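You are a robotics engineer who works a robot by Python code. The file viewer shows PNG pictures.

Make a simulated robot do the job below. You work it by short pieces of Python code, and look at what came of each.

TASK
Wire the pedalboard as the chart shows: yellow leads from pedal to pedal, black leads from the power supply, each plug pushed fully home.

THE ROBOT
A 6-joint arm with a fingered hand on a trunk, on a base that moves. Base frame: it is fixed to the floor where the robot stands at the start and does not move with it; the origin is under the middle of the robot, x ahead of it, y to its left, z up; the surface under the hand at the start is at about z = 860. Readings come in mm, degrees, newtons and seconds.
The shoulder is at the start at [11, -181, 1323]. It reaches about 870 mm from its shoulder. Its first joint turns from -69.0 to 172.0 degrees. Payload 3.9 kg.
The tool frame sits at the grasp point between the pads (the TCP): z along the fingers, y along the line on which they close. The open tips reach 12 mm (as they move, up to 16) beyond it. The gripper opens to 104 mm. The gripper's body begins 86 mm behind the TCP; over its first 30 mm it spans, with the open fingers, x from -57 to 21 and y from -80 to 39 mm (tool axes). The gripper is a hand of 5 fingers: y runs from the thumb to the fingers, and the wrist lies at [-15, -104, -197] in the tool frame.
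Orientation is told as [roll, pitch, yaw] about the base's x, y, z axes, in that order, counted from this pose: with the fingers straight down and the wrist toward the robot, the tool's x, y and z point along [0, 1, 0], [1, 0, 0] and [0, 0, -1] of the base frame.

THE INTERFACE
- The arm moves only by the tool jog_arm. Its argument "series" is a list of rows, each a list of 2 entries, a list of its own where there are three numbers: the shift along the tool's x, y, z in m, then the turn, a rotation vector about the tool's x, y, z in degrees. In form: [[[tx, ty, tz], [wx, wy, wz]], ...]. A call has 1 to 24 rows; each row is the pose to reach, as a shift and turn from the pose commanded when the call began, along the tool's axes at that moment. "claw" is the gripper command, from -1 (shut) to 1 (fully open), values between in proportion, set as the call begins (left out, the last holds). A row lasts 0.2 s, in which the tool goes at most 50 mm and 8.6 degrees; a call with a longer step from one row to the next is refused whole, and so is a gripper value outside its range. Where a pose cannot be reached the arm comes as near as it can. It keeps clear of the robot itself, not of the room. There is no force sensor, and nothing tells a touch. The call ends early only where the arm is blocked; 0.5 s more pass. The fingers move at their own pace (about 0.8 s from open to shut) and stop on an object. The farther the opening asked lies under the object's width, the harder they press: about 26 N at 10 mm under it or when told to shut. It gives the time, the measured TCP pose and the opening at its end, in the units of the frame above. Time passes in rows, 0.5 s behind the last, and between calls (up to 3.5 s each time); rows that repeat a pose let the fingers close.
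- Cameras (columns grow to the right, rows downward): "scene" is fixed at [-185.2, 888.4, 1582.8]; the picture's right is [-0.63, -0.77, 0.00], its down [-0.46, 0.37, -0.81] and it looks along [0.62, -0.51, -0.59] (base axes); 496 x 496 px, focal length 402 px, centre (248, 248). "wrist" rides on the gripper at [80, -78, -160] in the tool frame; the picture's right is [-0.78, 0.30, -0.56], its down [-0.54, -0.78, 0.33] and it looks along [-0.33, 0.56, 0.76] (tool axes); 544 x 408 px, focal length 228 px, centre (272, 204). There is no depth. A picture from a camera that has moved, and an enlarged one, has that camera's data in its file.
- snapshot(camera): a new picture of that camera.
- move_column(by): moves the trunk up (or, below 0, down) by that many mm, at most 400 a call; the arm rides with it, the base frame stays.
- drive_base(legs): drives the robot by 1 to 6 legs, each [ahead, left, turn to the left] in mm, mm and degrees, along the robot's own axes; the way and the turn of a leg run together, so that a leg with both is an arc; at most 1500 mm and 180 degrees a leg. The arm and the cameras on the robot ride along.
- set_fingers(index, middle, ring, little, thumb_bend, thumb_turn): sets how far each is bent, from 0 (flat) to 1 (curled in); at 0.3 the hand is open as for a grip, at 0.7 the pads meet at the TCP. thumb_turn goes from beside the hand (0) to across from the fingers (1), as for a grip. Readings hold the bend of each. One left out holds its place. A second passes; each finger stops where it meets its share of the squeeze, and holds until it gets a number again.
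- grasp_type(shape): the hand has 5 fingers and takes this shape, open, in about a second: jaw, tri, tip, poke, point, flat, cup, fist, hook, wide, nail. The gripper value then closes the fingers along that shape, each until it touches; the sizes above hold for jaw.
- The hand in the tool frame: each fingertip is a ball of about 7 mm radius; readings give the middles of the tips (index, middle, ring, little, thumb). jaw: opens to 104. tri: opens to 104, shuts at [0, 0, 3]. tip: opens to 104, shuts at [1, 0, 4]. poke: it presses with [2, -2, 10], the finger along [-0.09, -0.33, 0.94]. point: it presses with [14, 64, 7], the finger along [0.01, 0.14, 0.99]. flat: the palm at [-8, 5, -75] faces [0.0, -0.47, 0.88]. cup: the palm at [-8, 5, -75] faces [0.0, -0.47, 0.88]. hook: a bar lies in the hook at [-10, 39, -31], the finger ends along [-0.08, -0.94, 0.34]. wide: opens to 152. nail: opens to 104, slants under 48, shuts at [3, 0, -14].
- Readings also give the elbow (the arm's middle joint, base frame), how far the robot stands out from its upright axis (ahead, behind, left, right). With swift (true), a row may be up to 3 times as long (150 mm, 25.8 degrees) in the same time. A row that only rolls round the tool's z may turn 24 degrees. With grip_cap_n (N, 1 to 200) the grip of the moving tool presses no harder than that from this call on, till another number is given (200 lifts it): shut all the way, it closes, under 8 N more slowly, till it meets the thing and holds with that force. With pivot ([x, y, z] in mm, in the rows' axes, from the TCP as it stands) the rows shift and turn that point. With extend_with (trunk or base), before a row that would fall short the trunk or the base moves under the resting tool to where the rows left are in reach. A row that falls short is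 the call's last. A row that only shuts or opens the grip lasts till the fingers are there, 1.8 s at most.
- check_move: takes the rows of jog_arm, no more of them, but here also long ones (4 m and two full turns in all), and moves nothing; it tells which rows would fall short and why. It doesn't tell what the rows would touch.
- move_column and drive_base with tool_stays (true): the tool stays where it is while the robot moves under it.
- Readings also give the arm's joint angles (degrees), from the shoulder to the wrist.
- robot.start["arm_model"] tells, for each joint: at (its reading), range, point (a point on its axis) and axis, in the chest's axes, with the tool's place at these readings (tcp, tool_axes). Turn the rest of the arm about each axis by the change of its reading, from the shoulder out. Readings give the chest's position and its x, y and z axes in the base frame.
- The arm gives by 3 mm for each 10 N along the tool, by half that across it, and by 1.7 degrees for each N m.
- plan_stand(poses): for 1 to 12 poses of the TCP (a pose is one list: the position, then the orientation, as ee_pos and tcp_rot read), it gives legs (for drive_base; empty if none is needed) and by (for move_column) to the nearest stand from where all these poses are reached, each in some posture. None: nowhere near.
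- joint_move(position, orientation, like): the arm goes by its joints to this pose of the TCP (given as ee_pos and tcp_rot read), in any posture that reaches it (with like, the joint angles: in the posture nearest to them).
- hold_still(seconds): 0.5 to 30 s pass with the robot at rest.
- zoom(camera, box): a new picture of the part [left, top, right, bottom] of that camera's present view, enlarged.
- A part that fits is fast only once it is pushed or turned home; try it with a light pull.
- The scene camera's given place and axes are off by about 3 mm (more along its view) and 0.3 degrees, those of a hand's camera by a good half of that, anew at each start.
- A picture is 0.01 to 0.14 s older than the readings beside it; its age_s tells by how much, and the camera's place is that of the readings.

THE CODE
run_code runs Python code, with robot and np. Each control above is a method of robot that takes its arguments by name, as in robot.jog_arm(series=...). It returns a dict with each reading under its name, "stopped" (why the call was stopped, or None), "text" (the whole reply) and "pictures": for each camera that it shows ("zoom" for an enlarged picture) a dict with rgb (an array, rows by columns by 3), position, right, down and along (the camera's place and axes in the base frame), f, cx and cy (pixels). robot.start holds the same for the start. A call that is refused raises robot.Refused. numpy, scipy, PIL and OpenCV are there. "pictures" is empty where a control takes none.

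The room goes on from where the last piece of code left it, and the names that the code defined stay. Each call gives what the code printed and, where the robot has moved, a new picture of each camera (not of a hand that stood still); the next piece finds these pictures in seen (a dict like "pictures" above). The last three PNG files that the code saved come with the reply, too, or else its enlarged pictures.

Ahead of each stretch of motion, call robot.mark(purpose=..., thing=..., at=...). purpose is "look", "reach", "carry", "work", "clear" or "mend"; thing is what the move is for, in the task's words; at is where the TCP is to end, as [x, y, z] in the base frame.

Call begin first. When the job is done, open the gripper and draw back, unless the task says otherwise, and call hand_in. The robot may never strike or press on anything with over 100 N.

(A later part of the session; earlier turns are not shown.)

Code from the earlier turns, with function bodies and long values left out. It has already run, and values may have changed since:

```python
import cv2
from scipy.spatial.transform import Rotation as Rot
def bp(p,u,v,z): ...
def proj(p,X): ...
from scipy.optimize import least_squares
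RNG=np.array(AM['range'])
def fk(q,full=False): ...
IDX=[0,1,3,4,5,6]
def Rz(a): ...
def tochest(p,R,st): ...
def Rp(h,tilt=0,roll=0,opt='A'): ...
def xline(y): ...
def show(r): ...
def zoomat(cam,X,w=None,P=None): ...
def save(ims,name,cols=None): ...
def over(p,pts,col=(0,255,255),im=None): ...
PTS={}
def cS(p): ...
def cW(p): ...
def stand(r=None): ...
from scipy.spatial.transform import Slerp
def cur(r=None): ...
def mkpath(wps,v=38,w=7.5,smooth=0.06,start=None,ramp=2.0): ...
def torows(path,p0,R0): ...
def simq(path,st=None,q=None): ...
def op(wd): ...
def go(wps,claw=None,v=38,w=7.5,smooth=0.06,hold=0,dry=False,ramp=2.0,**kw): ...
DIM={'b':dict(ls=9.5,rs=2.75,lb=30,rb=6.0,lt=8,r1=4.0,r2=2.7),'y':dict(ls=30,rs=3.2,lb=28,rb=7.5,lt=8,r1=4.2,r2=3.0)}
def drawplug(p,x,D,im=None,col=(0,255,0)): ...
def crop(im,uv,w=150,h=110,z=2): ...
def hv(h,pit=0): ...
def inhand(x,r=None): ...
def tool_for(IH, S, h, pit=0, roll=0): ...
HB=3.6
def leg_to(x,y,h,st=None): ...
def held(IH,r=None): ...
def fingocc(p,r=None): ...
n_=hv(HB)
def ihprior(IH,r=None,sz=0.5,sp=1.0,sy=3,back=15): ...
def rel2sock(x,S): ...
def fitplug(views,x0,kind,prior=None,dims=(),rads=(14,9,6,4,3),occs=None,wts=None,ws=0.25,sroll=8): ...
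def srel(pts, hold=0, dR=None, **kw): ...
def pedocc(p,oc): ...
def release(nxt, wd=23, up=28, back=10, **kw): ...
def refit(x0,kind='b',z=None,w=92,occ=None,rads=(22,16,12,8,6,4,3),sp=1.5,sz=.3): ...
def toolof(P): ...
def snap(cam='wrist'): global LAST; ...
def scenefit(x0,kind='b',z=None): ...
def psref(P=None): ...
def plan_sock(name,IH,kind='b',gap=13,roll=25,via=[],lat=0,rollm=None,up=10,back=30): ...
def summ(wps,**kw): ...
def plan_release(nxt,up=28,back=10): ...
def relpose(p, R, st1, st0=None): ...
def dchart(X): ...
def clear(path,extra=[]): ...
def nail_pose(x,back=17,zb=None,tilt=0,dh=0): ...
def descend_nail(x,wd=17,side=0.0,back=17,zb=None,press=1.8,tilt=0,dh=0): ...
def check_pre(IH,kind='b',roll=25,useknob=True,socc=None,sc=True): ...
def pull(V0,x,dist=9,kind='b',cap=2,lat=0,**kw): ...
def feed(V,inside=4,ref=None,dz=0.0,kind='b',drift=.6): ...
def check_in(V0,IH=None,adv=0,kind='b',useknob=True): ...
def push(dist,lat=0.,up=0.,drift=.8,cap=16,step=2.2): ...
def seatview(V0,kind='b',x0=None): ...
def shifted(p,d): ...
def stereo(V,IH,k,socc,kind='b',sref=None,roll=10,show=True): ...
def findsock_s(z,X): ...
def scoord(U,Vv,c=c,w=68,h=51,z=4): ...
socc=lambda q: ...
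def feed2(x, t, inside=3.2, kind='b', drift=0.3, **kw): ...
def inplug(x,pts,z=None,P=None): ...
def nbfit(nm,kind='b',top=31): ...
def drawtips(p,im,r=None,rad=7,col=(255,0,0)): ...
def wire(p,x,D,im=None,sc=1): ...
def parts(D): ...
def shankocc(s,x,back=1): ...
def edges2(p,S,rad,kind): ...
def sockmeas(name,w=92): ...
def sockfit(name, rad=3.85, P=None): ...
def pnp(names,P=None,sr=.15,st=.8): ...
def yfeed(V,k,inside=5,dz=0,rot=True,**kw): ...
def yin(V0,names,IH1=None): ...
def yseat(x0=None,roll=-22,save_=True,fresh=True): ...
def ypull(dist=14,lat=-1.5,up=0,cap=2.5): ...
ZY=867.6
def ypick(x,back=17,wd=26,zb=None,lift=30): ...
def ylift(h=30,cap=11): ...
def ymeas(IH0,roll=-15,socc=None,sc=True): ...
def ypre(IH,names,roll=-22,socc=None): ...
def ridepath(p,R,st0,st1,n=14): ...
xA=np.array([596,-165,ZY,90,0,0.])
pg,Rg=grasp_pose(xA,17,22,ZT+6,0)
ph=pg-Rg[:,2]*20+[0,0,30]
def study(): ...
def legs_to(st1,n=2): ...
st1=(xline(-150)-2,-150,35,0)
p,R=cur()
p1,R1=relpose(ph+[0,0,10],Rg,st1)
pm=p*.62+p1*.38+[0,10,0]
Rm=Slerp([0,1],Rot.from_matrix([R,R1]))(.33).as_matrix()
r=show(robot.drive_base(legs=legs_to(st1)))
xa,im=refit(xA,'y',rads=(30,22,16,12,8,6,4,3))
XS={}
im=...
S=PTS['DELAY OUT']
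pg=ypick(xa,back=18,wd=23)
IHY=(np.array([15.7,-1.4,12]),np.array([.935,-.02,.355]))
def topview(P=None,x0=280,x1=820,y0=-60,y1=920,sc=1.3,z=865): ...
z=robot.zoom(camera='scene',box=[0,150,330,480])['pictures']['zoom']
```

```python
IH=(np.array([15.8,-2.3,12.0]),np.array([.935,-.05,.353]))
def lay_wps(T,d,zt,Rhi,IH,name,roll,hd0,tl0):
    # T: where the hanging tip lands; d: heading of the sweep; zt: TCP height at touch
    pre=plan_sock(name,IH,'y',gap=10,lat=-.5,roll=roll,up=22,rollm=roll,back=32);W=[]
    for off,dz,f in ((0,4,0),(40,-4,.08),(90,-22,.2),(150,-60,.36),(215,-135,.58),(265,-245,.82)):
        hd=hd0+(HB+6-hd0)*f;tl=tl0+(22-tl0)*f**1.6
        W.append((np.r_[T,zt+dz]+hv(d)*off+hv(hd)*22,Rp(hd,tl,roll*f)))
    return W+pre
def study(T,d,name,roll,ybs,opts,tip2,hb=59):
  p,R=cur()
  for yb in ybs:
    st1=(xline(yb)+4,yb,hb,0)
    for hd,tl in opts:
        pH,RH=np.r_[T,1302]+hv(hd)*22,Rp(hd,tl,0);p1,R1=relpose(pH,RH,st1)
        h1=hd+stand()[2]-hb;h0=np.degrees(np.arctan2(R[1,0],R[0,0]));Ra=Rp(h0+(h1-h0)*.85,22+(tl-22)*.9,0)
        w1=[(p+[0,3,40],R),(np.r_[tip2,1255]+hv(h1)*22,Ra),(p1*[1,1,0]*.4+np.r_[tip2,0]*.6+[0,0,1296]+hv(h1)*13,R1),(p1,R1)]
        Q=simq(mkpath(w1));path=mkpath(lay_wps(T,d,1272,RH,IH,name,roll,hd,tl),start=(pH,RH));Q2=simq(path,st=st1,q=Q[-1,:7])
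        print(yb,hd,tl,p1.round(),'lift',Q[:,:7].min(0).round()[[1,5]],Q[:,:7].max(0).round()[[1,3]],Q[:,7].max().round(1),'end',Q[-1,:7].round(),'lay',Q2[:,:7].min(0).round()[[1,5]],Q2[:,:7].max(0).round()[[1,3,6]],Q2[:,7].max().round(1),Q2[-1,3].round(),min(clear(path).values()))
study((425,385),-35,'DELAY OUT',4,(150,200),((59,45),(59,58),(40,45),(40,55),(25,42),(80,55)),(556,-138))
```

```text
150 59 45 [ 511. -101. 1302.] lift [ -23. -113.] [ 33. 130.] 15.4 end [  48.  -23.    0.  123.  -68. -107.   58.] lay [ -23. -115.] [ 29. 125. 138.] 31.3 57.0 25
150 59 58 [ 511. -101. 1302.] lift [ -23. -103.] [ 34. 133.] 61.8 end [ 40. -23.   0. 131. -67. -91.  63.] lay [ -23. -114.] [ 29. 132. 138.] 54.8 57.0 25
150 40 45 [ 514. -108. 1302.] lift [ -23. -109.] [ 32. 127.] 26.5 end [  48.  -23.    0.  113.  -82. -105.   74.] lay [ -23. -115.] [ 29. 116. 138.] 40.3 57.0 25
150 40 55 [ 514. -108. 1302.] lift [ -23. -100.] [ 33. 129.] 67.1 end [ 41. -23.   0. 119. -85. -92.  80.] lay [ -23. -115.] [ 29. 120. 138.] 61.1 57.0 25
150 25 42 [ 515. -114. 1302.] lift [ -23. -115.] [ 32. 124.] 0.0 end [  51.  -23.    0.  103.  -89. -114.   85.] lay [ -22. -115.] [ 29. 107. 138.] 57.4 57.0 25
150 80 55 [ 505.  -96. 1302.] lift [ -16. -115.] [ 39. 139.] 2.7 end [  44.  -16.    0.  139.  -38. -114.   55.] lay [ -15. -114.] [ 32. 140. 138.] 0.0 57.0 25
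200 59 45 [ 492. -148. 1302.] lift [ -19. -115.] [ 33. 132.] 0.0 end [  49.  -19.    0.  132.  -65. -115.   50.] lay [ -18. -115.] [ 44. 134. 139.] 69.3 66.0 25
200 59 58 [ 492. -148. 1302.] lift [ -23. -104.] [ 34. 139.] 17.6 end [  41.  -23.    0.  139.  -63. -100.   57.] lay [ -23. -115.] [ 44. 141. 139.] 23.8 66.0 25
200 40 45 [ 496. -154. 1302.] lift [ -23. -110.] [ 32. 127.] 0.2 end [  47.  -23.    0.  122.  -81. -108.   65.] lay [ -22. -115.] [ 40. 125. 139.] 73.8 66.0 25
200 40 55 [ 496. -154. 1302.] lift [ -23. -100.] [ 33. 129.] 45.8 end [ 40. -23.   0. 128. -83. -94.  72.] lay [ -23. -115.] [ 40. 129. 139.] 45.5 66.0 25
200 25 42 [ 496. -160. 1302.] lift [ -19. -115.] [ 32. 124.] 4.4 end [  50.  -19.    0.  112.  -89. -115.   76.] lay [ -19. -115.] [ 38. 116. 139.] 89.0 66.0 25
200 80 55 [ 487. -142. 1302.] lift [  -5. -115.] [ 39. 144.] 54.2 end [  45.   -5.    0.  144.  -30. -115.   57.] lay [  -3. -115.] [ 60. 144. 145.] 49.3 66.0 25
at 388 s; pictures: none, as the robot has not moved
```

```python
def relax(path,st=None,q=None,mg=(8,9,0,7,10,7,10)):
    st=st or stand();q=np.array(LAST['joint angles'] if q is None else q,float);lo=RNG[:,0]+mg;hi=RNG[:,1]-mg;hi[1]=70;out=[];Qs=[];dev=[]
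    for p,R in path:
        pc,Rc=tochest(p,R,st);qp=q.copy()
        def res(v):
            qq=qp.copy();qq[IDX]=v;pp,RR=fk(qq)
            return np.r_[(pp-pc)*2,np.degrees(Rot.from_matrix(RR@Rc.T).as_rotvec())*.3,(np.clip(qq-hi,0,None)+np.clip(lo-qq,0,None))[IDX]*3,(v-qp[IDX])*.01]
        s=least_squares(res,q[IDX]);q=qp.copy();q[IDX]=s.x;pp,RR=fk(q)
        dv=np.degrees(Rot.from_matrix(RR@Rc.T).magnitude());dev.append(dv);Qs.append(np.r_[q,np.linalg.norm(pp-pc)])
        out.append((p,R if dv<.3 else Rz(st[2])@RR))
    return out,np.array(Qs),np.array(dev)
def lift_wps(tip2,p1,R1,hd1,tl):
    p,R=cur();h0=np.degrees(np.arctan2(R[1,0],R[0,0]));Ra=Rp(h0+(hd1-h0)*.85,22+(tl-22)*.9,0)
    return [(p+[0,3,40],R),(np.r_[tip2,1255]+hv(hd1)*22,Ra),(p1*[1,1,0]*.35+(np.r_[tip2,0]+hv(hd1)*22)*.65+[0,0,1296],R1),(p1,R1)]
def study(T,d,name,roll,ybs,opts,tip2,hb=59):
  for yb in ybs:
    st1=(xline(yb)+4,yb,hb,0)
    for hd,tl in opts:
        pH,RH=np.r_[T,1302]+hv(hd)*22,Rp(hd,tl,0);p1,R1=relpose(pH,RH,st1);h1=hd+stand()[2]-hb
        pa,Q,dv=relax(mkpath(lift_wps(tip2,p1,R1,h1,tl)));RH2=Rz(hb-stand()[2])@pa[-1][1]
        pb,Q2,dv2=relax(mkpath(lay_wps(T,d,1272,RH,IH,name,roll,hd,tl),start=(pH,RH)),st=st1,q=Q[-1,:7])
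        print(yb,hd,tl,p1.round(),len(pa),len(pb),'dev',dv.max().round(),dv[-1].round(),dv2.max().round(),'end',Q[-1,:7].round(),'steps',np.abs(np.diff(Q[:,:7],axis=0)).max().round(),np.abs(np.diff(Q2[:,:7],axis=0)).max().round(),'err',Q[:,7].max().round(1),Q2[:,7].max().round(1),min(clear(pb).values()),robot.check_move(series=torows(pa,*cur()))['text'][:110].split('\n')[0])
study((430,380),-35,'DELAY OUT',4,(200,240,270),((59,52),(45,52),(59,62),(45,62)),(556,-138))
```

```text
200 59 52 [ 495. -155. 1302.] 15 17 dev 19.0 19.0 17.0 end [  46.  -17.    0.  138.  -57. -110.   36.] steps 18.0 41.0 err 2.0 1.7 25 would fall short: row 14, 15 (row 14: the arm would meet the robot's body; short by 6.0 mm and 3.0 degrees; no
200 45 52 [ 497. -159. 1302.] 15 17 dev 23.0 23.0 20.0 end [  45.  -17.    0.  138.  -58. -110.   43.] steps 16.0 47.0 err 1.8 1.5 25 would fall short: row 14, 15 (row 14: the arm would meet the robot's body; short by 5.0 mm and 2.0 degrees; no
200 59 62 [ 495. -155. 1302.] 15 17 dev 22.0 22.0 20.0 end [  45.  -17.    0.  138.  -57. -110.   39.] steps 21.0 33.0 err 2.1 1.8 25 would fall short: row 14, 15 (row 14: the arm would meet the robot's body; short by 8.0 mm and 5.0 degrees; no
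200 45 62 [ 497. -159. 1302.] 16 17 dev 24.0 24.0 22.0 end [  45.  -17.    0.  138.  -58. -110.   46.] steps 19.0 37.0 err 1.8 1.6 25 would fall short: row 15, 16 (row 15: the arm would meet the robot's body; short by 7.0 mm and 4.0 degrees; no
240 59 52 [ 480. -192. 1302.] 15 17 dev 18.0 18.0 22.0 end [  47.  -17.    0.  138.  -69. -110.   34.] steps 17.0 22.0 err 1.6 1.3 25 would fall short: row 14, 15 (row 14: the arm would meet the robot's body; short by 4.0 mm and 2.0 degrees; no
240 45 52 [ 483. -197. 1302.] 16 17 dev 15.0 15.0 22.0 end [  46.  -16.    0.  137.  -70. -109.   42.] steps 16.0 19.0 err 1.4 1.1 25 would fall short: row 16 (row 16: the arm would meet the robot's body; short by 10.0 mm and 3.0 degrees; the l
240 59 62 [ 480. -192. 1302.] 15 17 dev 23.0 23.0 22.0 end [  47.  -17.    0.  138.  -69. -110.   37.] steps 17.0 24.0 err 1.7 1.4 25 would fall short: row 14, 15 (row 14: the arm would meet the robot's body; short by 7.0 mm and 3.0 degrees; no
240 45 62 [ 483. -197. 1302.] 16 17 dev 19.0 19.0 17.0 end [  46.  -16.    0.  138.  -70. -109.   45.] steps 17.0 17.0 err 1.5 1.2 25 would fall short: row 12, 15, 16 (row 12: the arm would meet the robot's body; short by 7.0 mm and 1.0 degrees
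270 59 52 [ 469. -220. 1302.] 16 17 dev 20.0 20.0 31.0 end [  46.  -16.    0.  137.  -76. -109.   37.] steps 12.0 23.0 err 0.9 0.6 25 every row is in reach
270 45 52 [ 472. -225. 1302.] 16 17 dev 11.0 11.0 30.0 end [  45.  -15.    0.  137.  -77. -109.   47.] steps 11.0 25.0 err 0.7 0.4 25 every row is in reach
270 59 62 [ 469. -220. 1302.] 16 17 dev 25.0 25.0 26.0 end [  46.  -16.    0.  137.  -77. -109.   41.] steps 13.0 24.0 err 1.0 0.7 25 every row is in reach
270 45 62 [ 472. -225. 1302.] 17 17 dev 16.0 16.0 25.0 end [  45.  -15.    0.  137.  -77. -109.   50.] steps 10.0 25.0 err 0.8 0.5 25 every row is in reach
at 388 s; pictures: scene, wrist
```

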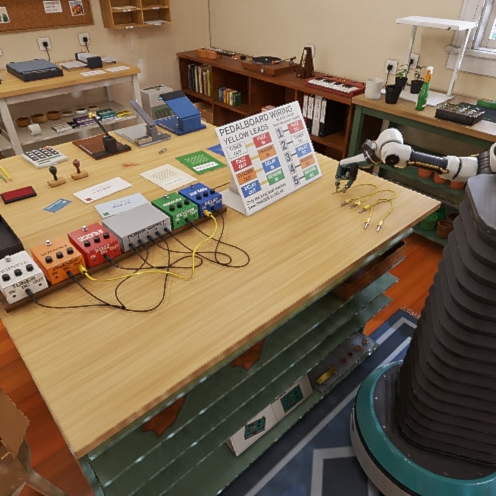

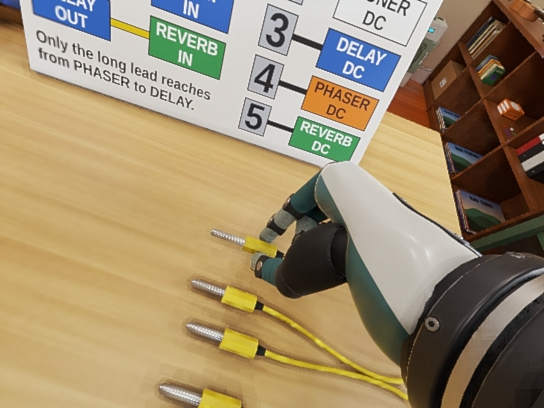

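```python
def lift_wps(tip2,p1,R1,hd1,tl):
    p,R=cur();h0=np.degrees(np.arctan2(R[1,0],R[0,0]));Ra=Rp(h0+(hd1-h0)*.9,22+(tl-22)*.92,0)
    return [(p+[0,3,40],R),((np.r_[tip2,0]+hv(hd1)*22)*.8+p1*[.2,.2,0]+[0,0,1255],Ra),(p1,R1)]
def study(T,d,name,roll,sts,opts,tip2,chk=True):
  for yb,hb in sts:
    st1=(xline(yb)+4,yb,hb,0)
    for hd,tl in opts:
        pH,RH=np.r_[T,1302]+hv(hd)*22,Rp(hd,tl,0);p1,R1=relpose(pH,RH,st1);h1=hd+stand()[2]-hb
        pa=mkpath(lift_wps(tip2,p1,R1,h1,tl));Q=simq(pa)
        pb=mkpath(lay_wps(T,d,1272,RH,IH,name,roll,hd,tl),start=(pH,RH));Q2=simq(pb+[tool_for(IH,PTS[name]+n_*8,HB,0,roll)],st=st1,q=Q[-1,:7])
        print(yb,hb,hd,tl,p1.round(),'end',Q[-1,:7].round(),'lift j2,j6 min',Q.min(0)[[1,5]].round(),'lay j2,j6 min',Q2.min(0)[[1,5]].round(),'j4,j7 max',Q2.max(0)[[3,6]].round(),'home j4',Q2[-1,3].round(),'err',Q[:,7].max().round(1),Q2[:,7].max().round(1),min(clear(pb).values()),robot.check_move(series=torows(pa,*cur()))['text'][:60].split('\n')[0] if chk else '')
study((475,470),-52,'DELAY OUT',4,((175,66),(175,74),(150,74)),((70,55),(70,65),(55,58),(85,62)),(556,-138))
```

```text
175 66 70 55 [ 586. -135. 1302.] end [  43.   -2.    0.  126.  -38. -108.   73.] lift j2,j6 min [  -2. -108.] lay j2,j6 min [  -1. -115.] j4,j7 max [130. 149.] home j4 51.0 err 0.0 22.1 25 every row is in reach
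175 66 70 65 [ 586. -135. 1302.] end [ 36.  -2.   0. 131. -36. -99.  81.] lift j2,j6 min [ -2. -99.] lay j2,j6 min [  -2. -115.] j4,j7 max [134. 150.] home j4 51.0 err 0.0 0.0 25 every row is in reach
175 66 55 58 [ 589. -140. 1302.] end [  43.  -10.    0.  119.  -57. -100.   81.] lift j2,j6 min [ -10. -100.] lay j2,j6 min [  -9. -115.] j4,j7 max [124. 149.] home j4 51.0 err 0.0 32.8 25 every row is in reach
175 66 85 62 [ 581. -131. 1302.] end [  35.   15.    0.  137.   -8. -107.   86.] lift j2,j6 min [  15. -107.] lay j2,j6 min [  16. -113.] j4,j7 max [141. 172.] home j4 71.0 err 0.0 128.4 25 every row is in reach
175 74 70 55 [ 583. -216. 1302.] end [  40.   15.    0.  133.  -29. -115.   82.] lift j2,j6 min [   1. -115.] lay j2,j6 min [  16. -115.] j4,j7 max [140. 172.] home j4 75.0 err 15.9 160.1 25 would fall short: row 13, 14 (row 13: joint 5 at its end (1 
175 74 70 65 [ 583. -216. 1302.] end [  31.   17.    0.  137.  -28. -108.   93.] lift j2,j6 min [   1. -108.] lay j2,j6 min [  18. -115.] j4,j7 max [144. 172.] home j4 63.0 err 0.0 149.2 25 every row is in reach
175 74 55 58 [ 585. -221. 1302.] end [  41.    5.    0.  125.  -51. -110.   84.] lift j2,j6 min [  -7. -110.] lay j2,j6 min [   6. -115.] j4,j7 max [136. 172.] home j4 75.0 err 0.0 144.5 25 every row is in reach
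175 74 85 62 [ 579. -211. 1302.] end [  19.   51.    0.  144.   11. -105.  122.] lift j2,j6 min [  18. -107.] lay j2,j6 min [  41. -115.] j4,j7 max [144. 172.] home j4 63.0 err 21.0 189.2 25 would fall short: row 13, 14 (row 13: joint 3 at its end (1 
150 74 70 55 [ 597. -196. 1302.] end [  41.   10.    0.  128.  -33. -114.   81.] lift j2,j6 min [  -0. -114.] lay j2,j6 min [  11. -115.] j4,j7 max [138. 172.] home j4 58.0 err 0.0 90.8 25 every row is in reach
150 74 70 65 [ 597. -196. 1302.] end [  34.   11.    0.  132.  -32. -104.   90.] lift j2,j6 min [  -0. -104.] lay j2,j6 min [  12. -115.] j4,j7 max [138. 172.] home j4 73.0 err 0.0 99.2 25 every row is in reach
150 74 55 58 [ 600. -201. 1302.] end [  42.    2.    0.  120.  -53. -106.   86.] lift j2,j6 min [  -7. -106.] lay j2,j6 min [   3. -115.] j4,j7 max [131. 172.] home j4 58.0 err 0.0 87.0 25 every row is in reach
150 74 85 62 [ 594. -191. 1302.] end [  27.   35.    0.  140.    2. -107.  106.] lift j2,j6 min [  15. -107.] lay j2,j6 min [  37. -115.] j4,j7 max [142. 172.] home j4 73.0 err 0.0 99.2 25 every row is in reach
at 388 s; pictures: scene, wrist
```

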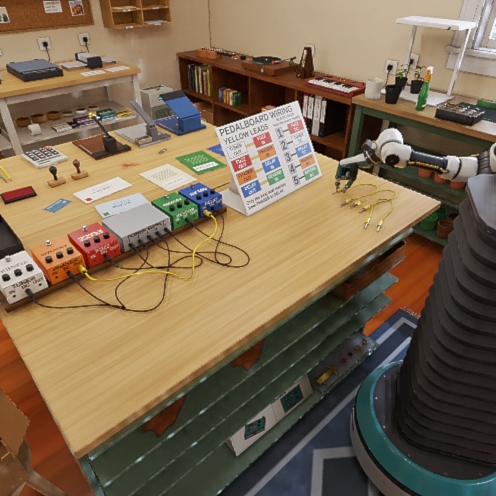

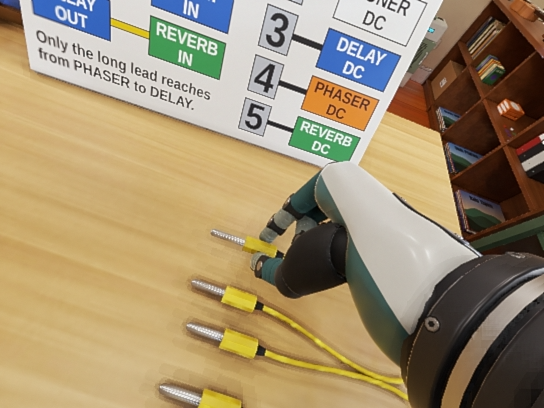

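```python
def lay_wps(T,d,zt,Rhi,IH,name,roll,hd0,tl0):
    pre=plan_sock(name,IH,'y',gap=10,lat=-.5,roll=roll,up=22,rollm=roll,back=32);W=[]
    for off,dz,f,ft in ((0,4,0,0),(40,-4,.08,0),(90,-22,.2,.03),(150,-60,.38,.12),(215,-135,.62,.3),(265,-245,.85,.62)):
        hd=hd0+(HB+6-hd0)*f;tl=tl0+(22-tl0)*ft
        W.append((np.r_[T,zt+dz]+hv(d)*off+hv(hd)*22,Rp(hd,tl,roll*f)))
    return W+pre
TT=(475,468);dd=-51;hdH,tlH=68,65;yb,hb=178,64
study(TT,dd,'DELAY OUT',4,((yb,hb),),((hdH,tlH),),(556,-138))
st1=(xline(yb)+2,yb,hb,0);pH,RH=np.r_[TT,1302]+hv(hdH)*22,Rp(hdH,tlH,0);p1,R1=relpose(pH,RH,st1)
go(lift_wps((556,-138),p1,R1,hdH+stand()[2]-hb,tlH),v=34)
V102=ymeas(IH,roll=-23,sc=False)
z=zoomat('scene',cur()[0]-[0,0,230],170)
save([drawplug(cW(V102['a']),V102['x'],DIM['y']),z],'v.png')
```

```text
178 64 68 65 [ 583. -120. 1302.] end [ 37.  -7.   0. 129. -40. -96.  79.] lift j2,j6 min [ -7. -96.] lay j2,j6 min [  -6. -112.] j4,j7 max [132. 146.] home j4 49.0 err 0.0 0.0 25 every row is in reach
t 392.3 stopped None pos [585.8, -121.3, 1301.5] rot [64.9, 0.1, -51.0] w 7.8 q [36.9, -7.3, 0.0, 129.3, -39.7, -95.5, 78.8] base [4.2, -153.7, 35.0] trunk [-425.0, 32.0]
tips [1.2, 10.3, 3.6] [0.8, -14.0, 3.6]
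wrist+prior (array([17.026, -1.503, 11.855]), array([0.937, 0.02 , 0.349])) [(236, 0.37)] -21
wrist free  (array([17.191, -2.133, 10.478]), array([ 0.956, -0.002,  0.293])) [(237, 0.58)]
at 396 s; pictures: scene, wrist, v.png
```

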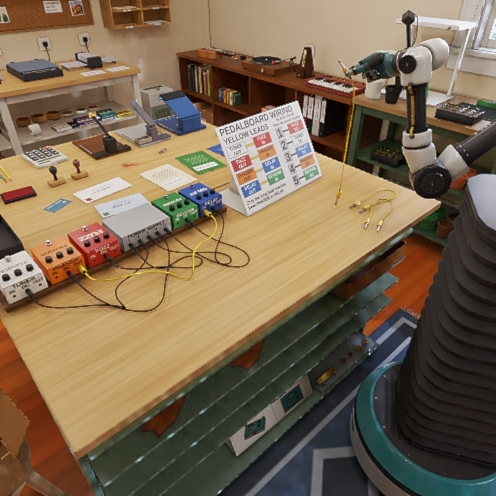

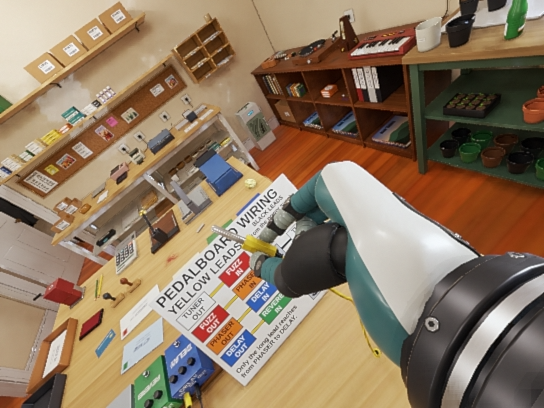

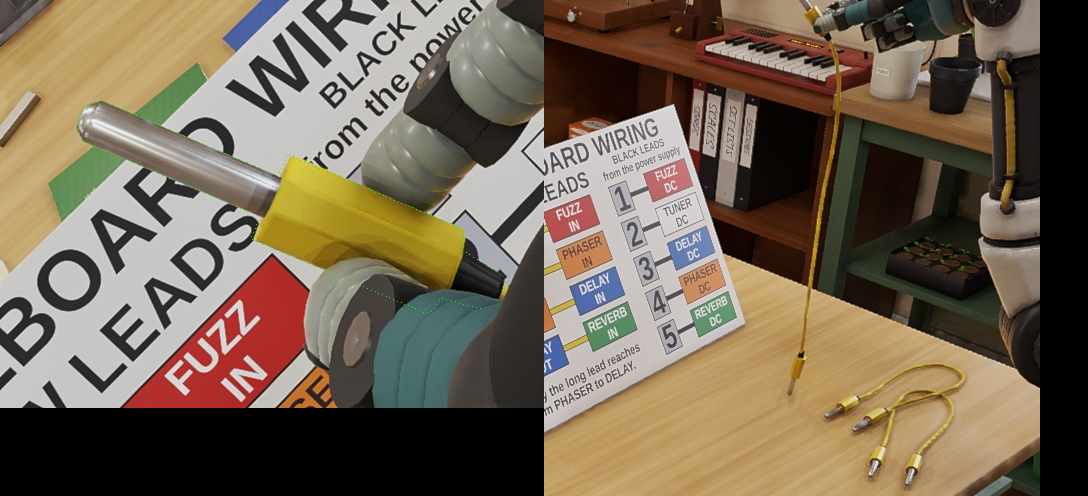

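```python
z=zoomat('scene',np.array([570,-130,890.]),60);s=cS(z)
save([over(s,[np.array([568,-130,h]) for h in (862.6,882.6,902.6,922.6)])],'v.png')
print(z['rgb'].shape,held(inhand(V102['x']))[:3])
```

```text
(496, 496, 3) [ 597.8 -109.  1312.7]
at 400 s; pictures: v.png
```

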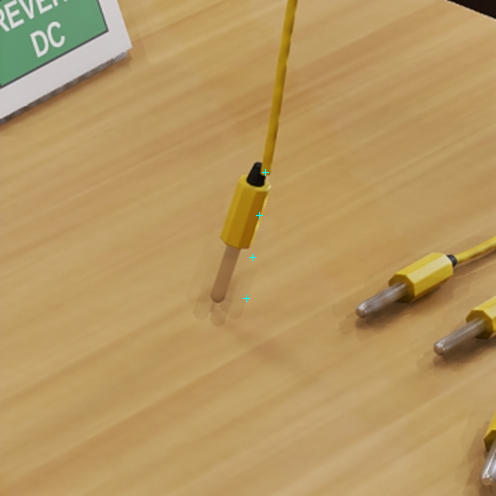

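```python
p,R=cur();go([(p+[0,0,20],R)],v=15)
r=show(robot.drive_base(legs=legs_to(st1)))
p,R=cur();print('hanging point',p-hv(hdH)*22)
Tn=(p-hv(hdH)*22)[:2]
IH=(np.array([17.0,-1.7,11.4]),np.array([.943,.0,.333]))
wps=lay_wps(Tn,dd,1297,R,IH,'DELAY OUT',4,hdH,tlH)
path=mkpath(wps,v=30,smooth=.03);Q=simq(path);print(len(path),Q.min(0),Q.max(0),clear(path))
c=robot.check_move(series=torows(path[:24],p,R));print(c['text'][:200])
if Q[:,7].max()<.5 and 'every row is in reach' in c['text']:
    go(wps,v=30,smooth=.03)
    V103=ypre(IH,['REVERB IN','REVERB OUT','DELAY OUT'],roll=-22)
```

```text
t 404.6 stopped None pos [584.1, -120.6, 1322.4] rot [64.9, 0.1, -51.0] w 7.9 q [40.9, -7.3, 0.0, 128.5, -40.2, -98.2, 77.0] base [4.2, -153.7, 35.0] trunk [-425.0, 32.0]
tips [1.1, 10.5, 4.8] [-0.2, -13.6, 3.2]
t 407.9 stopped None pos [481.7, 488.7, 1320.9] rot [64.9, 0.2, -21.7] w 7.8 q [40.9, -7.4, 0.0, 128.5, -40.3, -98.1, 77.0] base [-6.0, 173.8, 63.9] trunk [-425.0, 32.0]
hanging point [ 473.5  468.3 1320.9]
22 [   4.6   -7.7    0.    69.7  -40.4 -115.    77.7    0. ] [ 40.1  42.6   0.  131.1   5.1 -96.4 144.    0. ] {'cam': 128, 'wrist': 170, 'mcp': 51, 'pip': 23, 'thumbIP': 92, 'thumb': 100, 'little': 69, 'back': 92, 'tips': 48}
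every row is in reach
fingertips at the last pose, as now bent (base frame): [[723.0, 204.0, 904.0], [694.0, 212.0, 960.0], [675.0, 213.0, 961.0], [662.0, 213.0, 962.0], [720.0, 228.0, 907.0]]
t 413.5 stopped None pos [718.9, 212.9, 908.5] rot [19.3, 3.8, -86.5] w 7.3 q [15.5, 38.7, 0.0, 70.5, 1.6, -103.5, 141.3] base [-6.0, 173.7, 63.9] trunk [-425.0, 32.0]
tips [1.1, 10.5, 4.8] [-0.2, -13.3, 3.1]
in hand (array([17.322, -4.339, 11.404]), array([ 0.943, -0.017,  0.333])) [(252, 0.57)] -18 reading minus picture pose [-0.767  0.811 -0.851]
tip rel socket (along,left,up) [-9.2 -0.3  2.7] shoulder [-38.8  -0.8   2.6] dh 0.9 pitch 0.1
free    (array([17.018, -4.016, 12.152]), array([ 0.956, -0.035,  0.29 ])) [(249, 0.59)]
tip rel socket (along,left,up) [-9.3 -0.2  3.2] shoulder [-38.8  -1.1   1.8] dh 1.7 pitch 2.8
REVERB OUT [-4.6 -4.2] 0.15; DELAY OUT [-3.8 -2.6] 0.11; 
socket in the picture frame (along,left,up) [ 0.7 -0.2 -0.1] +- [0.2 0.1 0.3] res px [ 0.   0.1  0.1 -0. ]
tip against socket [-9.9 -0.2  2.7] free [-9.9  0.   3.3]
at 414 s; pictures: scene, wrist, v.png
```

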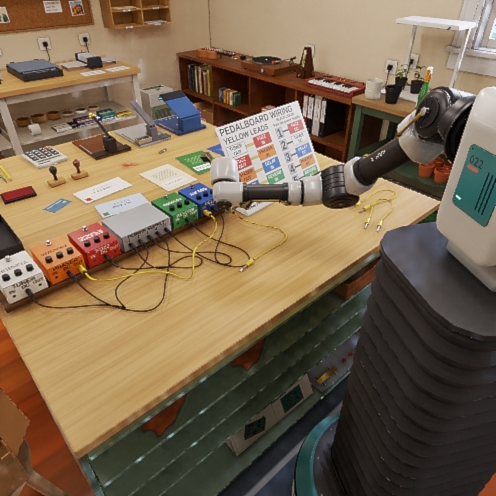

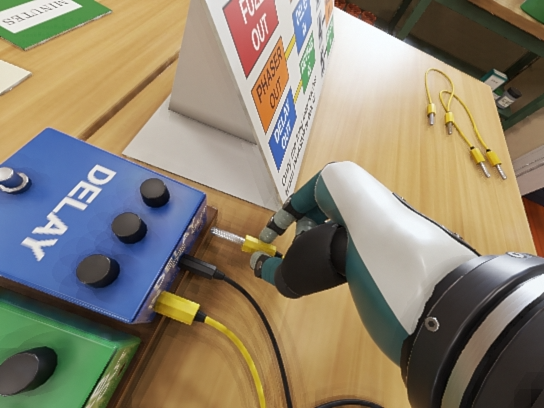

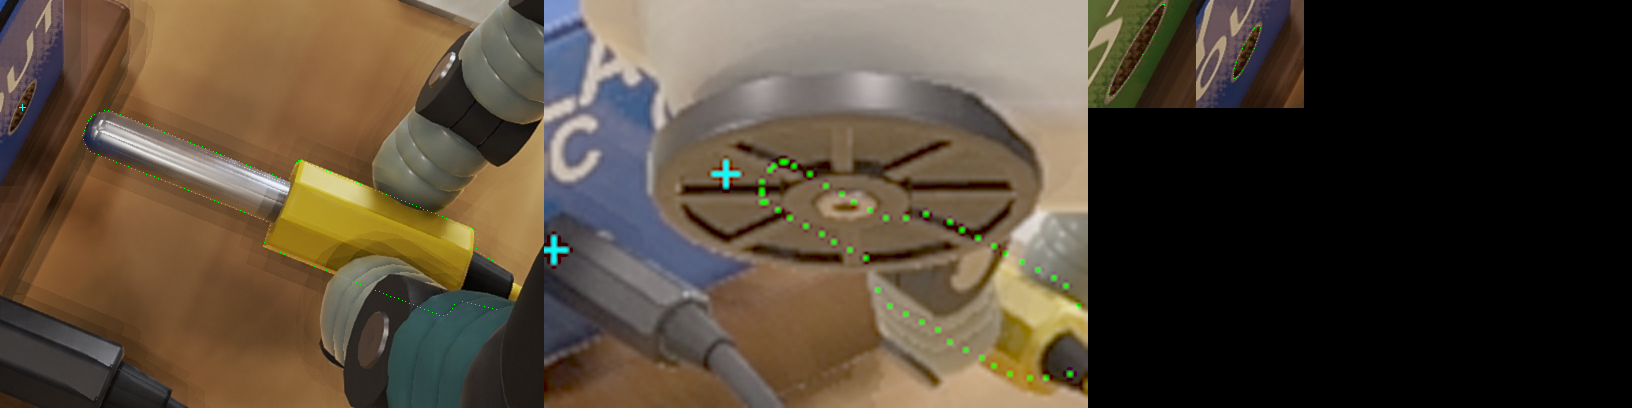

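```python
def seatedpts(names):
    o=[];ims=[]
    for nm,kind in names:
        S_=PTS[nm];z=cW(zoomat('wrist',S_-n_*17,92));fo=fingocc(z)
        A=proj(z,S_+hv(HB+90)*30);B=proj(z,S_-hv(HB+90)*30);nn=np.array([(B-A)[1],-(B-A)[0]]);nn/=np.linalg.norm(nn);nn*=np.sign(nn[0])
        best=None
        for ro in (0,22):
            x,D,sd,e=fitplug([z],np.r_[S_,HB,0,ro],kind,occs=[lambda q:fo(q) or (q-A)@nn<22],prior=lambda x:[(x[2]-S_[2])/.05,x[4]/.3,(x[3]-HB)/1.],rads=(16,12,8,6,4,3),sroll=20)
            if best is None or e[0][1]<best[2][0][1]: best=(x,D,e)
        x,D,e=best;d=Rz(HB).T@(x[:3]-S_);cam=Rz(HB).T@(z['position']-S_)
        print(nm,d.round(2),'dh',round(x[3]-HB,1),e,'camera left/up',round(cam[1]/cam[2],3));ims.append(drawplug(z,x,D));o.append((cam[1]/cam[2],d[1]))
    return o,ims
o,ims=seatedpts([('DELAY DC','b'),('DELAY IN','y')])
for nm in ('DELAY OUT','REVERB OUT'):
    z,uv,d,q,im=sockfit(nm);X=bp(z,uv[0],uv[1],PTS[nm][2]);cam=Rz(HB).T@(z['position']-PTS[nm]);print(nm,(Rz(HB).T@(X-PTS[nm])).round(2),round(cam[1]/cam[2],3));ims.append(im)
save(ims,'v.png')
```

```text
DELAY DC [ 1.1 -0.2  0. ] dh -0.3 [(126, 0.12)] camera left/up 0.161
DELAY IN [ 1.5 -0.1  0. ] dh -0.5 [(184, 0.85)] camera left/up -0.001
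DELAY OUT [ 0.6 -0.2  0. ] 0.324
REVERB OUT [ 0.6 -0.2  0. ] -0.222
at 414 s; pictures: none, as the robot has not moved
```

```python
def avgV(V,f=.5):
    W=dict(V);W['x']=V['x']*(1-f)+V['xf']*f;W['t']=V['t']*(1-f)+V['tf']*f;return W
robot.mark(purpose='work',thing="push the yellow plug home in DELAY OUT",at=[760,217,905])
W103=avgV(V103)
yfeed(W103,V103['k'],inside=6,rot=True)
def yin(V0,IH1=None):
    V=dict(full=snap());V['r']=LAST;IH1=IH1 or inhand(V0['x'],V0['r']);xg=held(IH1);xg[5]=V0['x'][5]
    V['a']=zoomat('wrist',xg[:3]+n_*2,92);w=cW(V['a'])
    A=proj(w,S+hv(HB+90)*30);B=proj(w,S-hv(HB+90)*30);nn=np.array([(B-A)[1],-(B-A)[0]]);nn/=np.linalg.norm(nn);nn*=np.sign(nn[0]);fo=fingocc(w)
    x,D,sd,e=fitplug([w],xg,'y',occs=[lambda q:fo(q) or (q-A)@nn<20],prior=ihprior(IH1,sz=.1,sp=.25),rads=(22,16,12,8,6,4,3),ws=1,sroll=8)
    with np.printoptions(precision=3): print('in hand',inhand(x),'was',IH1,e)
    t,sh=rel2sock(x,S);V['x']=x;V['t']=t;V['sh']=sh
    save([drawplug(w,x,D),crop(w['rgb'],proj(w,S),90,68,3)],'v.png');return V
V104=yin(W103)
```

```text
asked [15.9  1.2 -1.7] moved [16.6  1.9 -2.9] turn [ 0.2  1.1 -1.4] w 8.6 [1.1, 9.1, 3.7] [1.6, -14.6, 2.7] None
in hand (array([16.263, -2.374, 11.779]), array([ 0.949, -0.039,  0.312])) was (array([17.17 , -4.178, 11.778]), array([ 0.95 , -0.026,  0.312])) [(177, 0.57)]
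tip rel socket (along,left,up) [ 6.9 -1.3  0.4] shoulder [-22.7  -1.6   0.2] dh 0.6 pitch 0.4
at 416 s; pictures: scene, wrist, v.png
```

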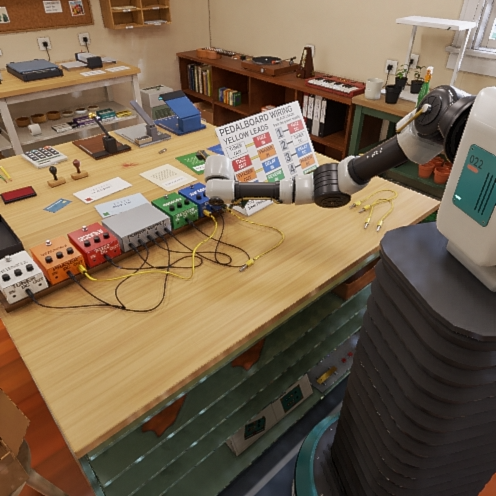

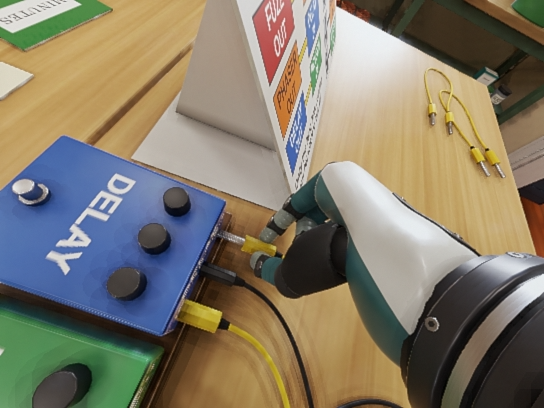

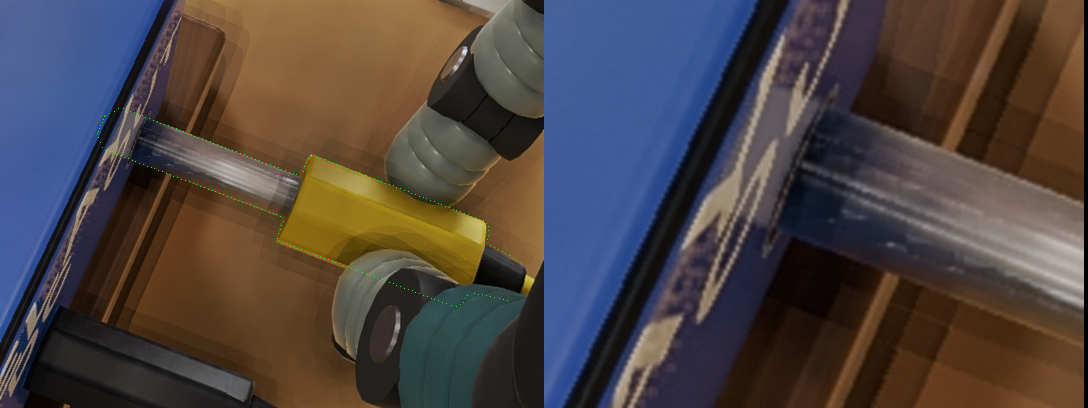

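```python
def yhalf(V,adv=13,back=6,down=None,lat=0):
    ih=inhand(V['x'],V['r']);d=(ih[0][2]-(ih[0][0]-1)*ih[1][2]/ih[1][0]-3.3)*ih[1][0];down=d+.2 if down is None else down;print('tips above the middle line by',round(d,1))
    srel([(adv*s,.3*s,-.5*min(1,2*s)) for s in (.15,.4,.66,.87,1)])
    srel([(-back*.35,0,0),(-back*.75,lat*.6,-(down-.5)*.5),(-back,lat,-(down-.5))],claw=op(17),grip_cap_n=24)
    srel([(0,0,0)],claw=-1,grip_cap_n=24)
    W=yseat(np.r_[S+n_*(V['sh'][0]+adv-3.5),HB,0,V['x'][5]])
    ih=inhand(W['x']);print('now',round((ih[0][2]-(ih[0][0]-1)*ih[1][2]/ih[1][0]-3.3)*ih[1][0],1));return W
V105=yhalf(V104)
```

```text
tips above the middle line by 3.3
asked [13.   0.3 -0.5] moved [10.6  1.5 -0.5] turn [0.2 0.2 0. ] w 8.5 [1.1, 9.1, 3.7] [-0.5, -12.2, 2.2] None
asked [-6.  0. -3.] moved [-3.8  0.3 -2.4] turn [-0.  -0.1 -0. ] w 16.2 [0.1, 13.0, 4.0] [-1.2, -15.7, 1.2] None
asked [0 0 0] moved [-0.3 -2.  -1. ] turn [ 0.  -0.  -0.1] w 4.9 [1.8, 9.2, 3.0] [0.4, -13.0, 3.0] None
shoulder [-15.1   0.2  -0. ] dh 0.7 edge 2.45 shoulder-edge -17.54 [(112, 0.32)] in hand [17.  -2.6  9.2]
now 0.5
at 420 s; pictures: scene, wrist, v.png
```

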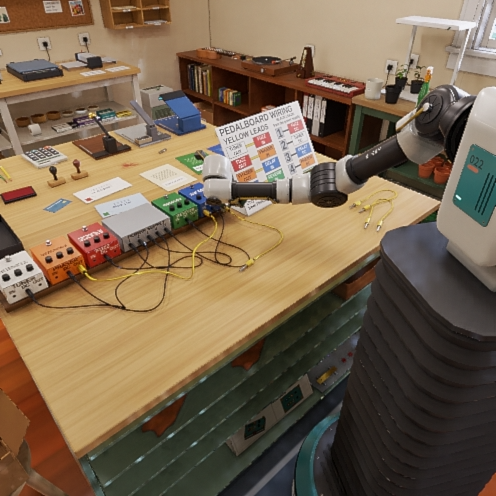

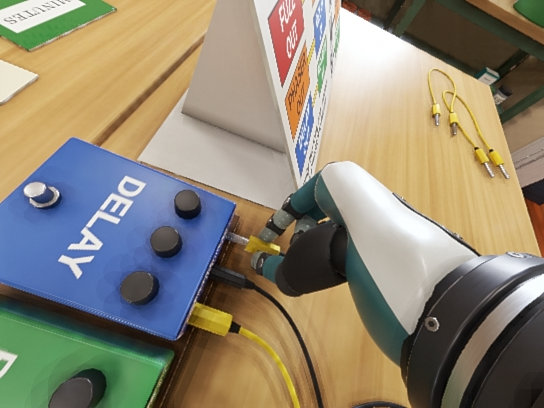

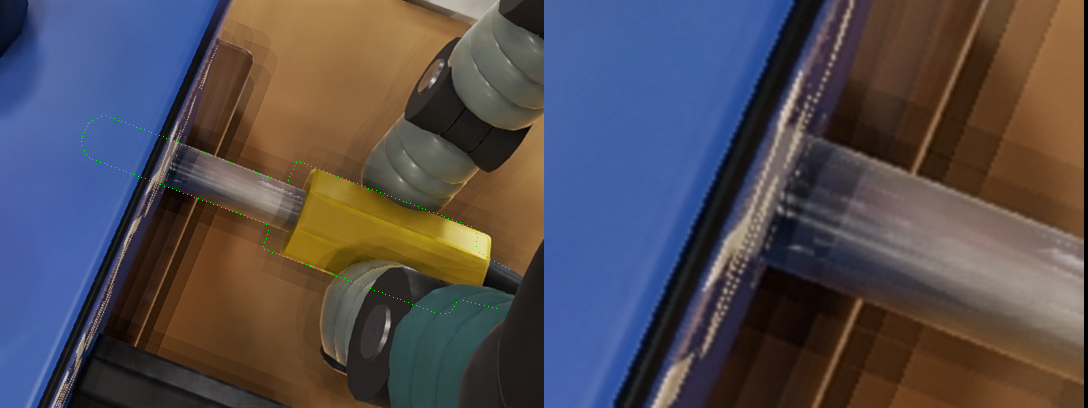

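```python
V105=yseat(np.r_[S-n_*17.8,HB,0,-18],fresh=False)
w=cW(V105['a']);fo=fingocc(w)
xf,D,sd,e=fitplug([w],V105['x'],'y',occs=[pedocc(w,fo)],rads=(8,6,4,3,3),ws=1,sroll=20,prior=lambda x:[(x[2]+np.tan(np.radians(x[4]))*(-(Rz(HB).T@(x[:3]-S))[0]+5)-S[2])/.3])
print(xf,sd,e,inhand(xf))
o,ims=seatedpts([('DELAY DC','b'),('DELAY IN','y')])
print(Rz(HB).T@(np.array(LAST['ee_read'])-LAST['ee_pos']))
```

```text
shoulder [-17.6   0.2  -0. ] dh 0.6 edge 2.45 shoulder-edge -20.07 [(157, 0.57)] in hand [14.6 -2.6  8.4]
[760.4 219.9 901.2   5.1   2.2 -16.7] [0.3 0.4 1.  0.9 2.5 1.4] [(154, 0.36)] (array([14.1, -2.1,  9.1]), array([ 1. , -0.1,  0.3]))
DELAY DC [1.4 0.5 0. ] dh -0.5 [(123, 0.27)] camera left/up 0.172
DELAY IN [1.8 0.5 0. ] dh -0.9 [(177, 0.41)] camera left/up 0.007
[-1.3 -1.9 -1.1]
at 420 s; pictures: v.png
```

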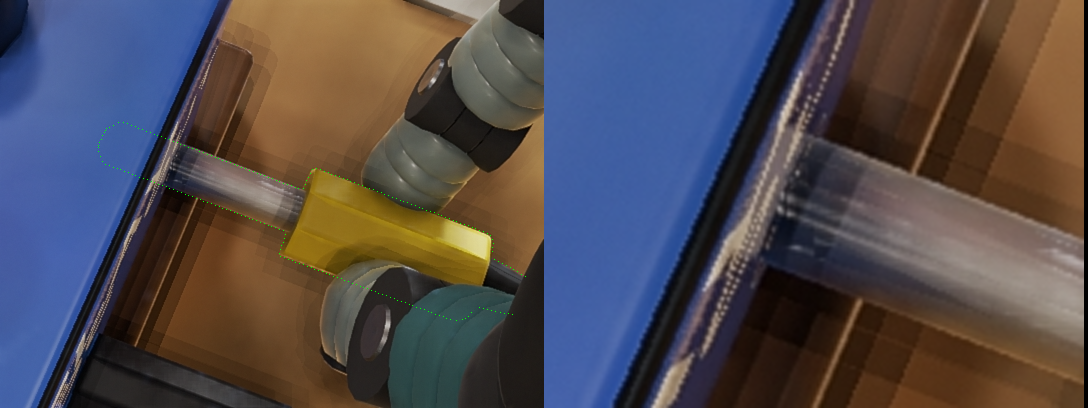

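```python
srel([(1.5,.5,.6),(4,.8,1.0),(7.5,.9,1.1),(11,1.0,1.2),(14.5,1.1,1.3),(17.5,1.1,1.4),(20,1.2,1.4)],claw=-1,grip_cap_n=24)
V106=yseat(np.r_[S-n_*5,HB,0,-18])
```

```text
asked [20.   1.2  1.4] moved [13.5  0.1  0.1] turn [ 0.   0.7 -0.1] w 4.9 [1.1, 8.4, 4.4] [-3.5, -12.1, 2.0] None
shoulder [-7.  -0.1 -0. ] dh 0.6 edge 1.9 shoulder-edge -8.9 [(80, 0.26)] in hand [10.8 -2.   6.9]
at 422 s; pictures: scene, wrist, v.png
```

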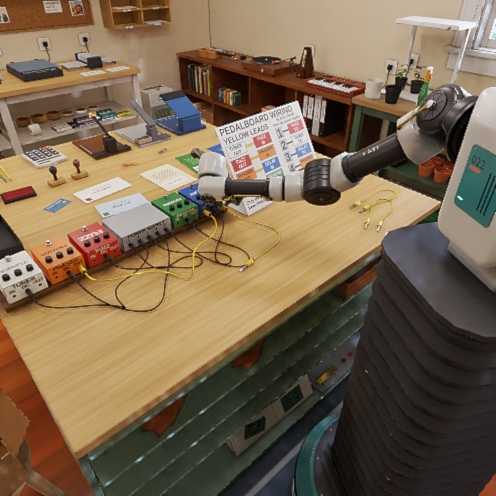

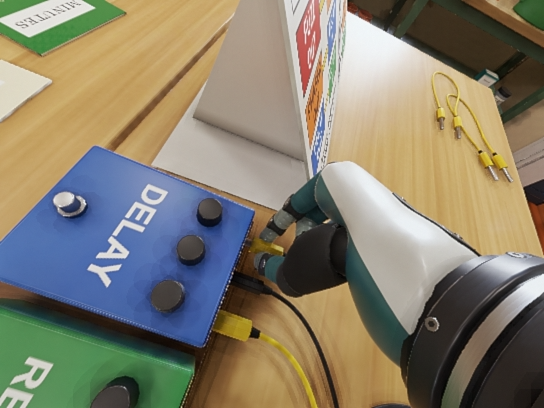

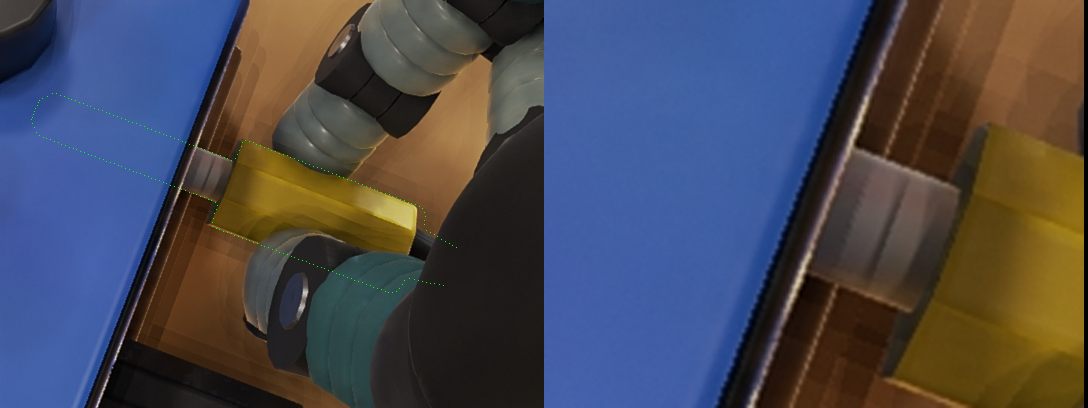

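```python
push(9.0,lat=0,up=0.2,drift=.4,cap=25,step=1.9)
V107=yseat(np.r_[S+n_*1,HB,0,-18])
```

```text
asked [9.  0.4 0.2] moved [ 5.8 -0.3  0.1] turn [-0.   0.1  0.1] w 5.0 [1.1, 8.4, 4.4] [-2.0, -11.8, 2.2] None
shoulder [ 0.5 -0.4 -0. ] dh -0.2 edge 1.05 shoulder-edge -0.56 [(40, 0.27)] in hand [11.2 -1.   8.5]
at 423 s; pictures: scene, wrist, v.png
```

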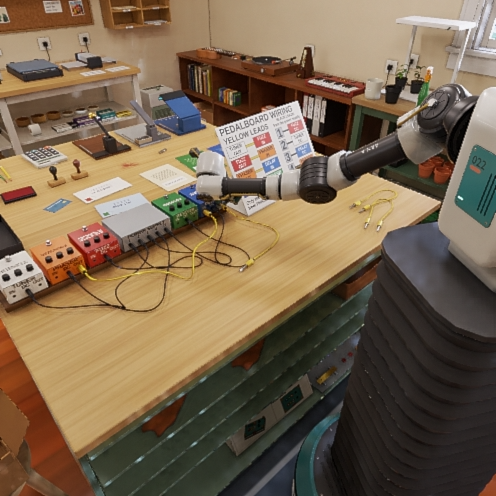

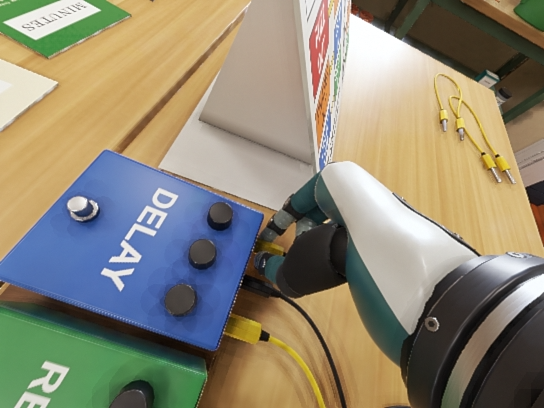

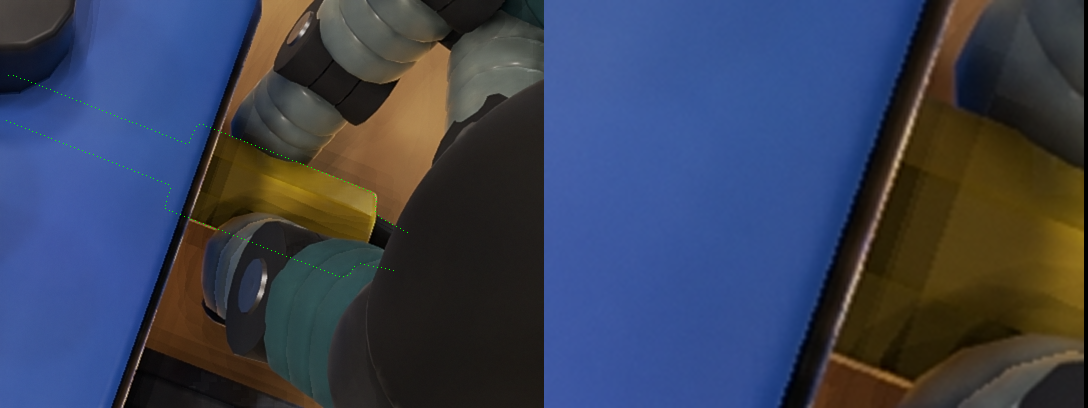

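```python
robot.mark(purpose='work',thing="light pull on the yellow plug in DELAY OUT",at=[756,219,904])
ypull(18,-1.2,up=-.8)
V108=yseat(np.r_[S+n_*1,HB,0,-18])
o,ims=seatedpts([('DELAY DC','b'),('DELAY IN','y')])
snap('scene');zz=zoomat('scene',np.array([520,330,866.]),110)
save([V108['im'],crop(V108['a']['rgb'],proj(cW(V108['a']),S),90,68,3),ims[1],zz],'v.png',2)
```

```text
asked [-18.   -1.2  -0.8] moved [-10.2  -0.5  -1.6] turn [ 0.2 -0.6  0.2] w 6.0 [0.4, 10.1, 5.5] [2.2, -14.1, 2.7] None
shoulder [ 2.4  0.3 -0. ] dh 0.4 edge 2.65 shoulder-edge -0.27 [(60, 0.52)] in hand [21.7 -2.5 10.7]
DELAY DC [-0.  -0.2  0. ] dh -0.3 [(76, 0.19)] camera left/up 0.172
DELAY IN [2.2 0.2 0. ] dh 0.2 [(171, 0.53)] camera left/up 0.007
at 425 s; pictures: scene, wrist, v.png
```

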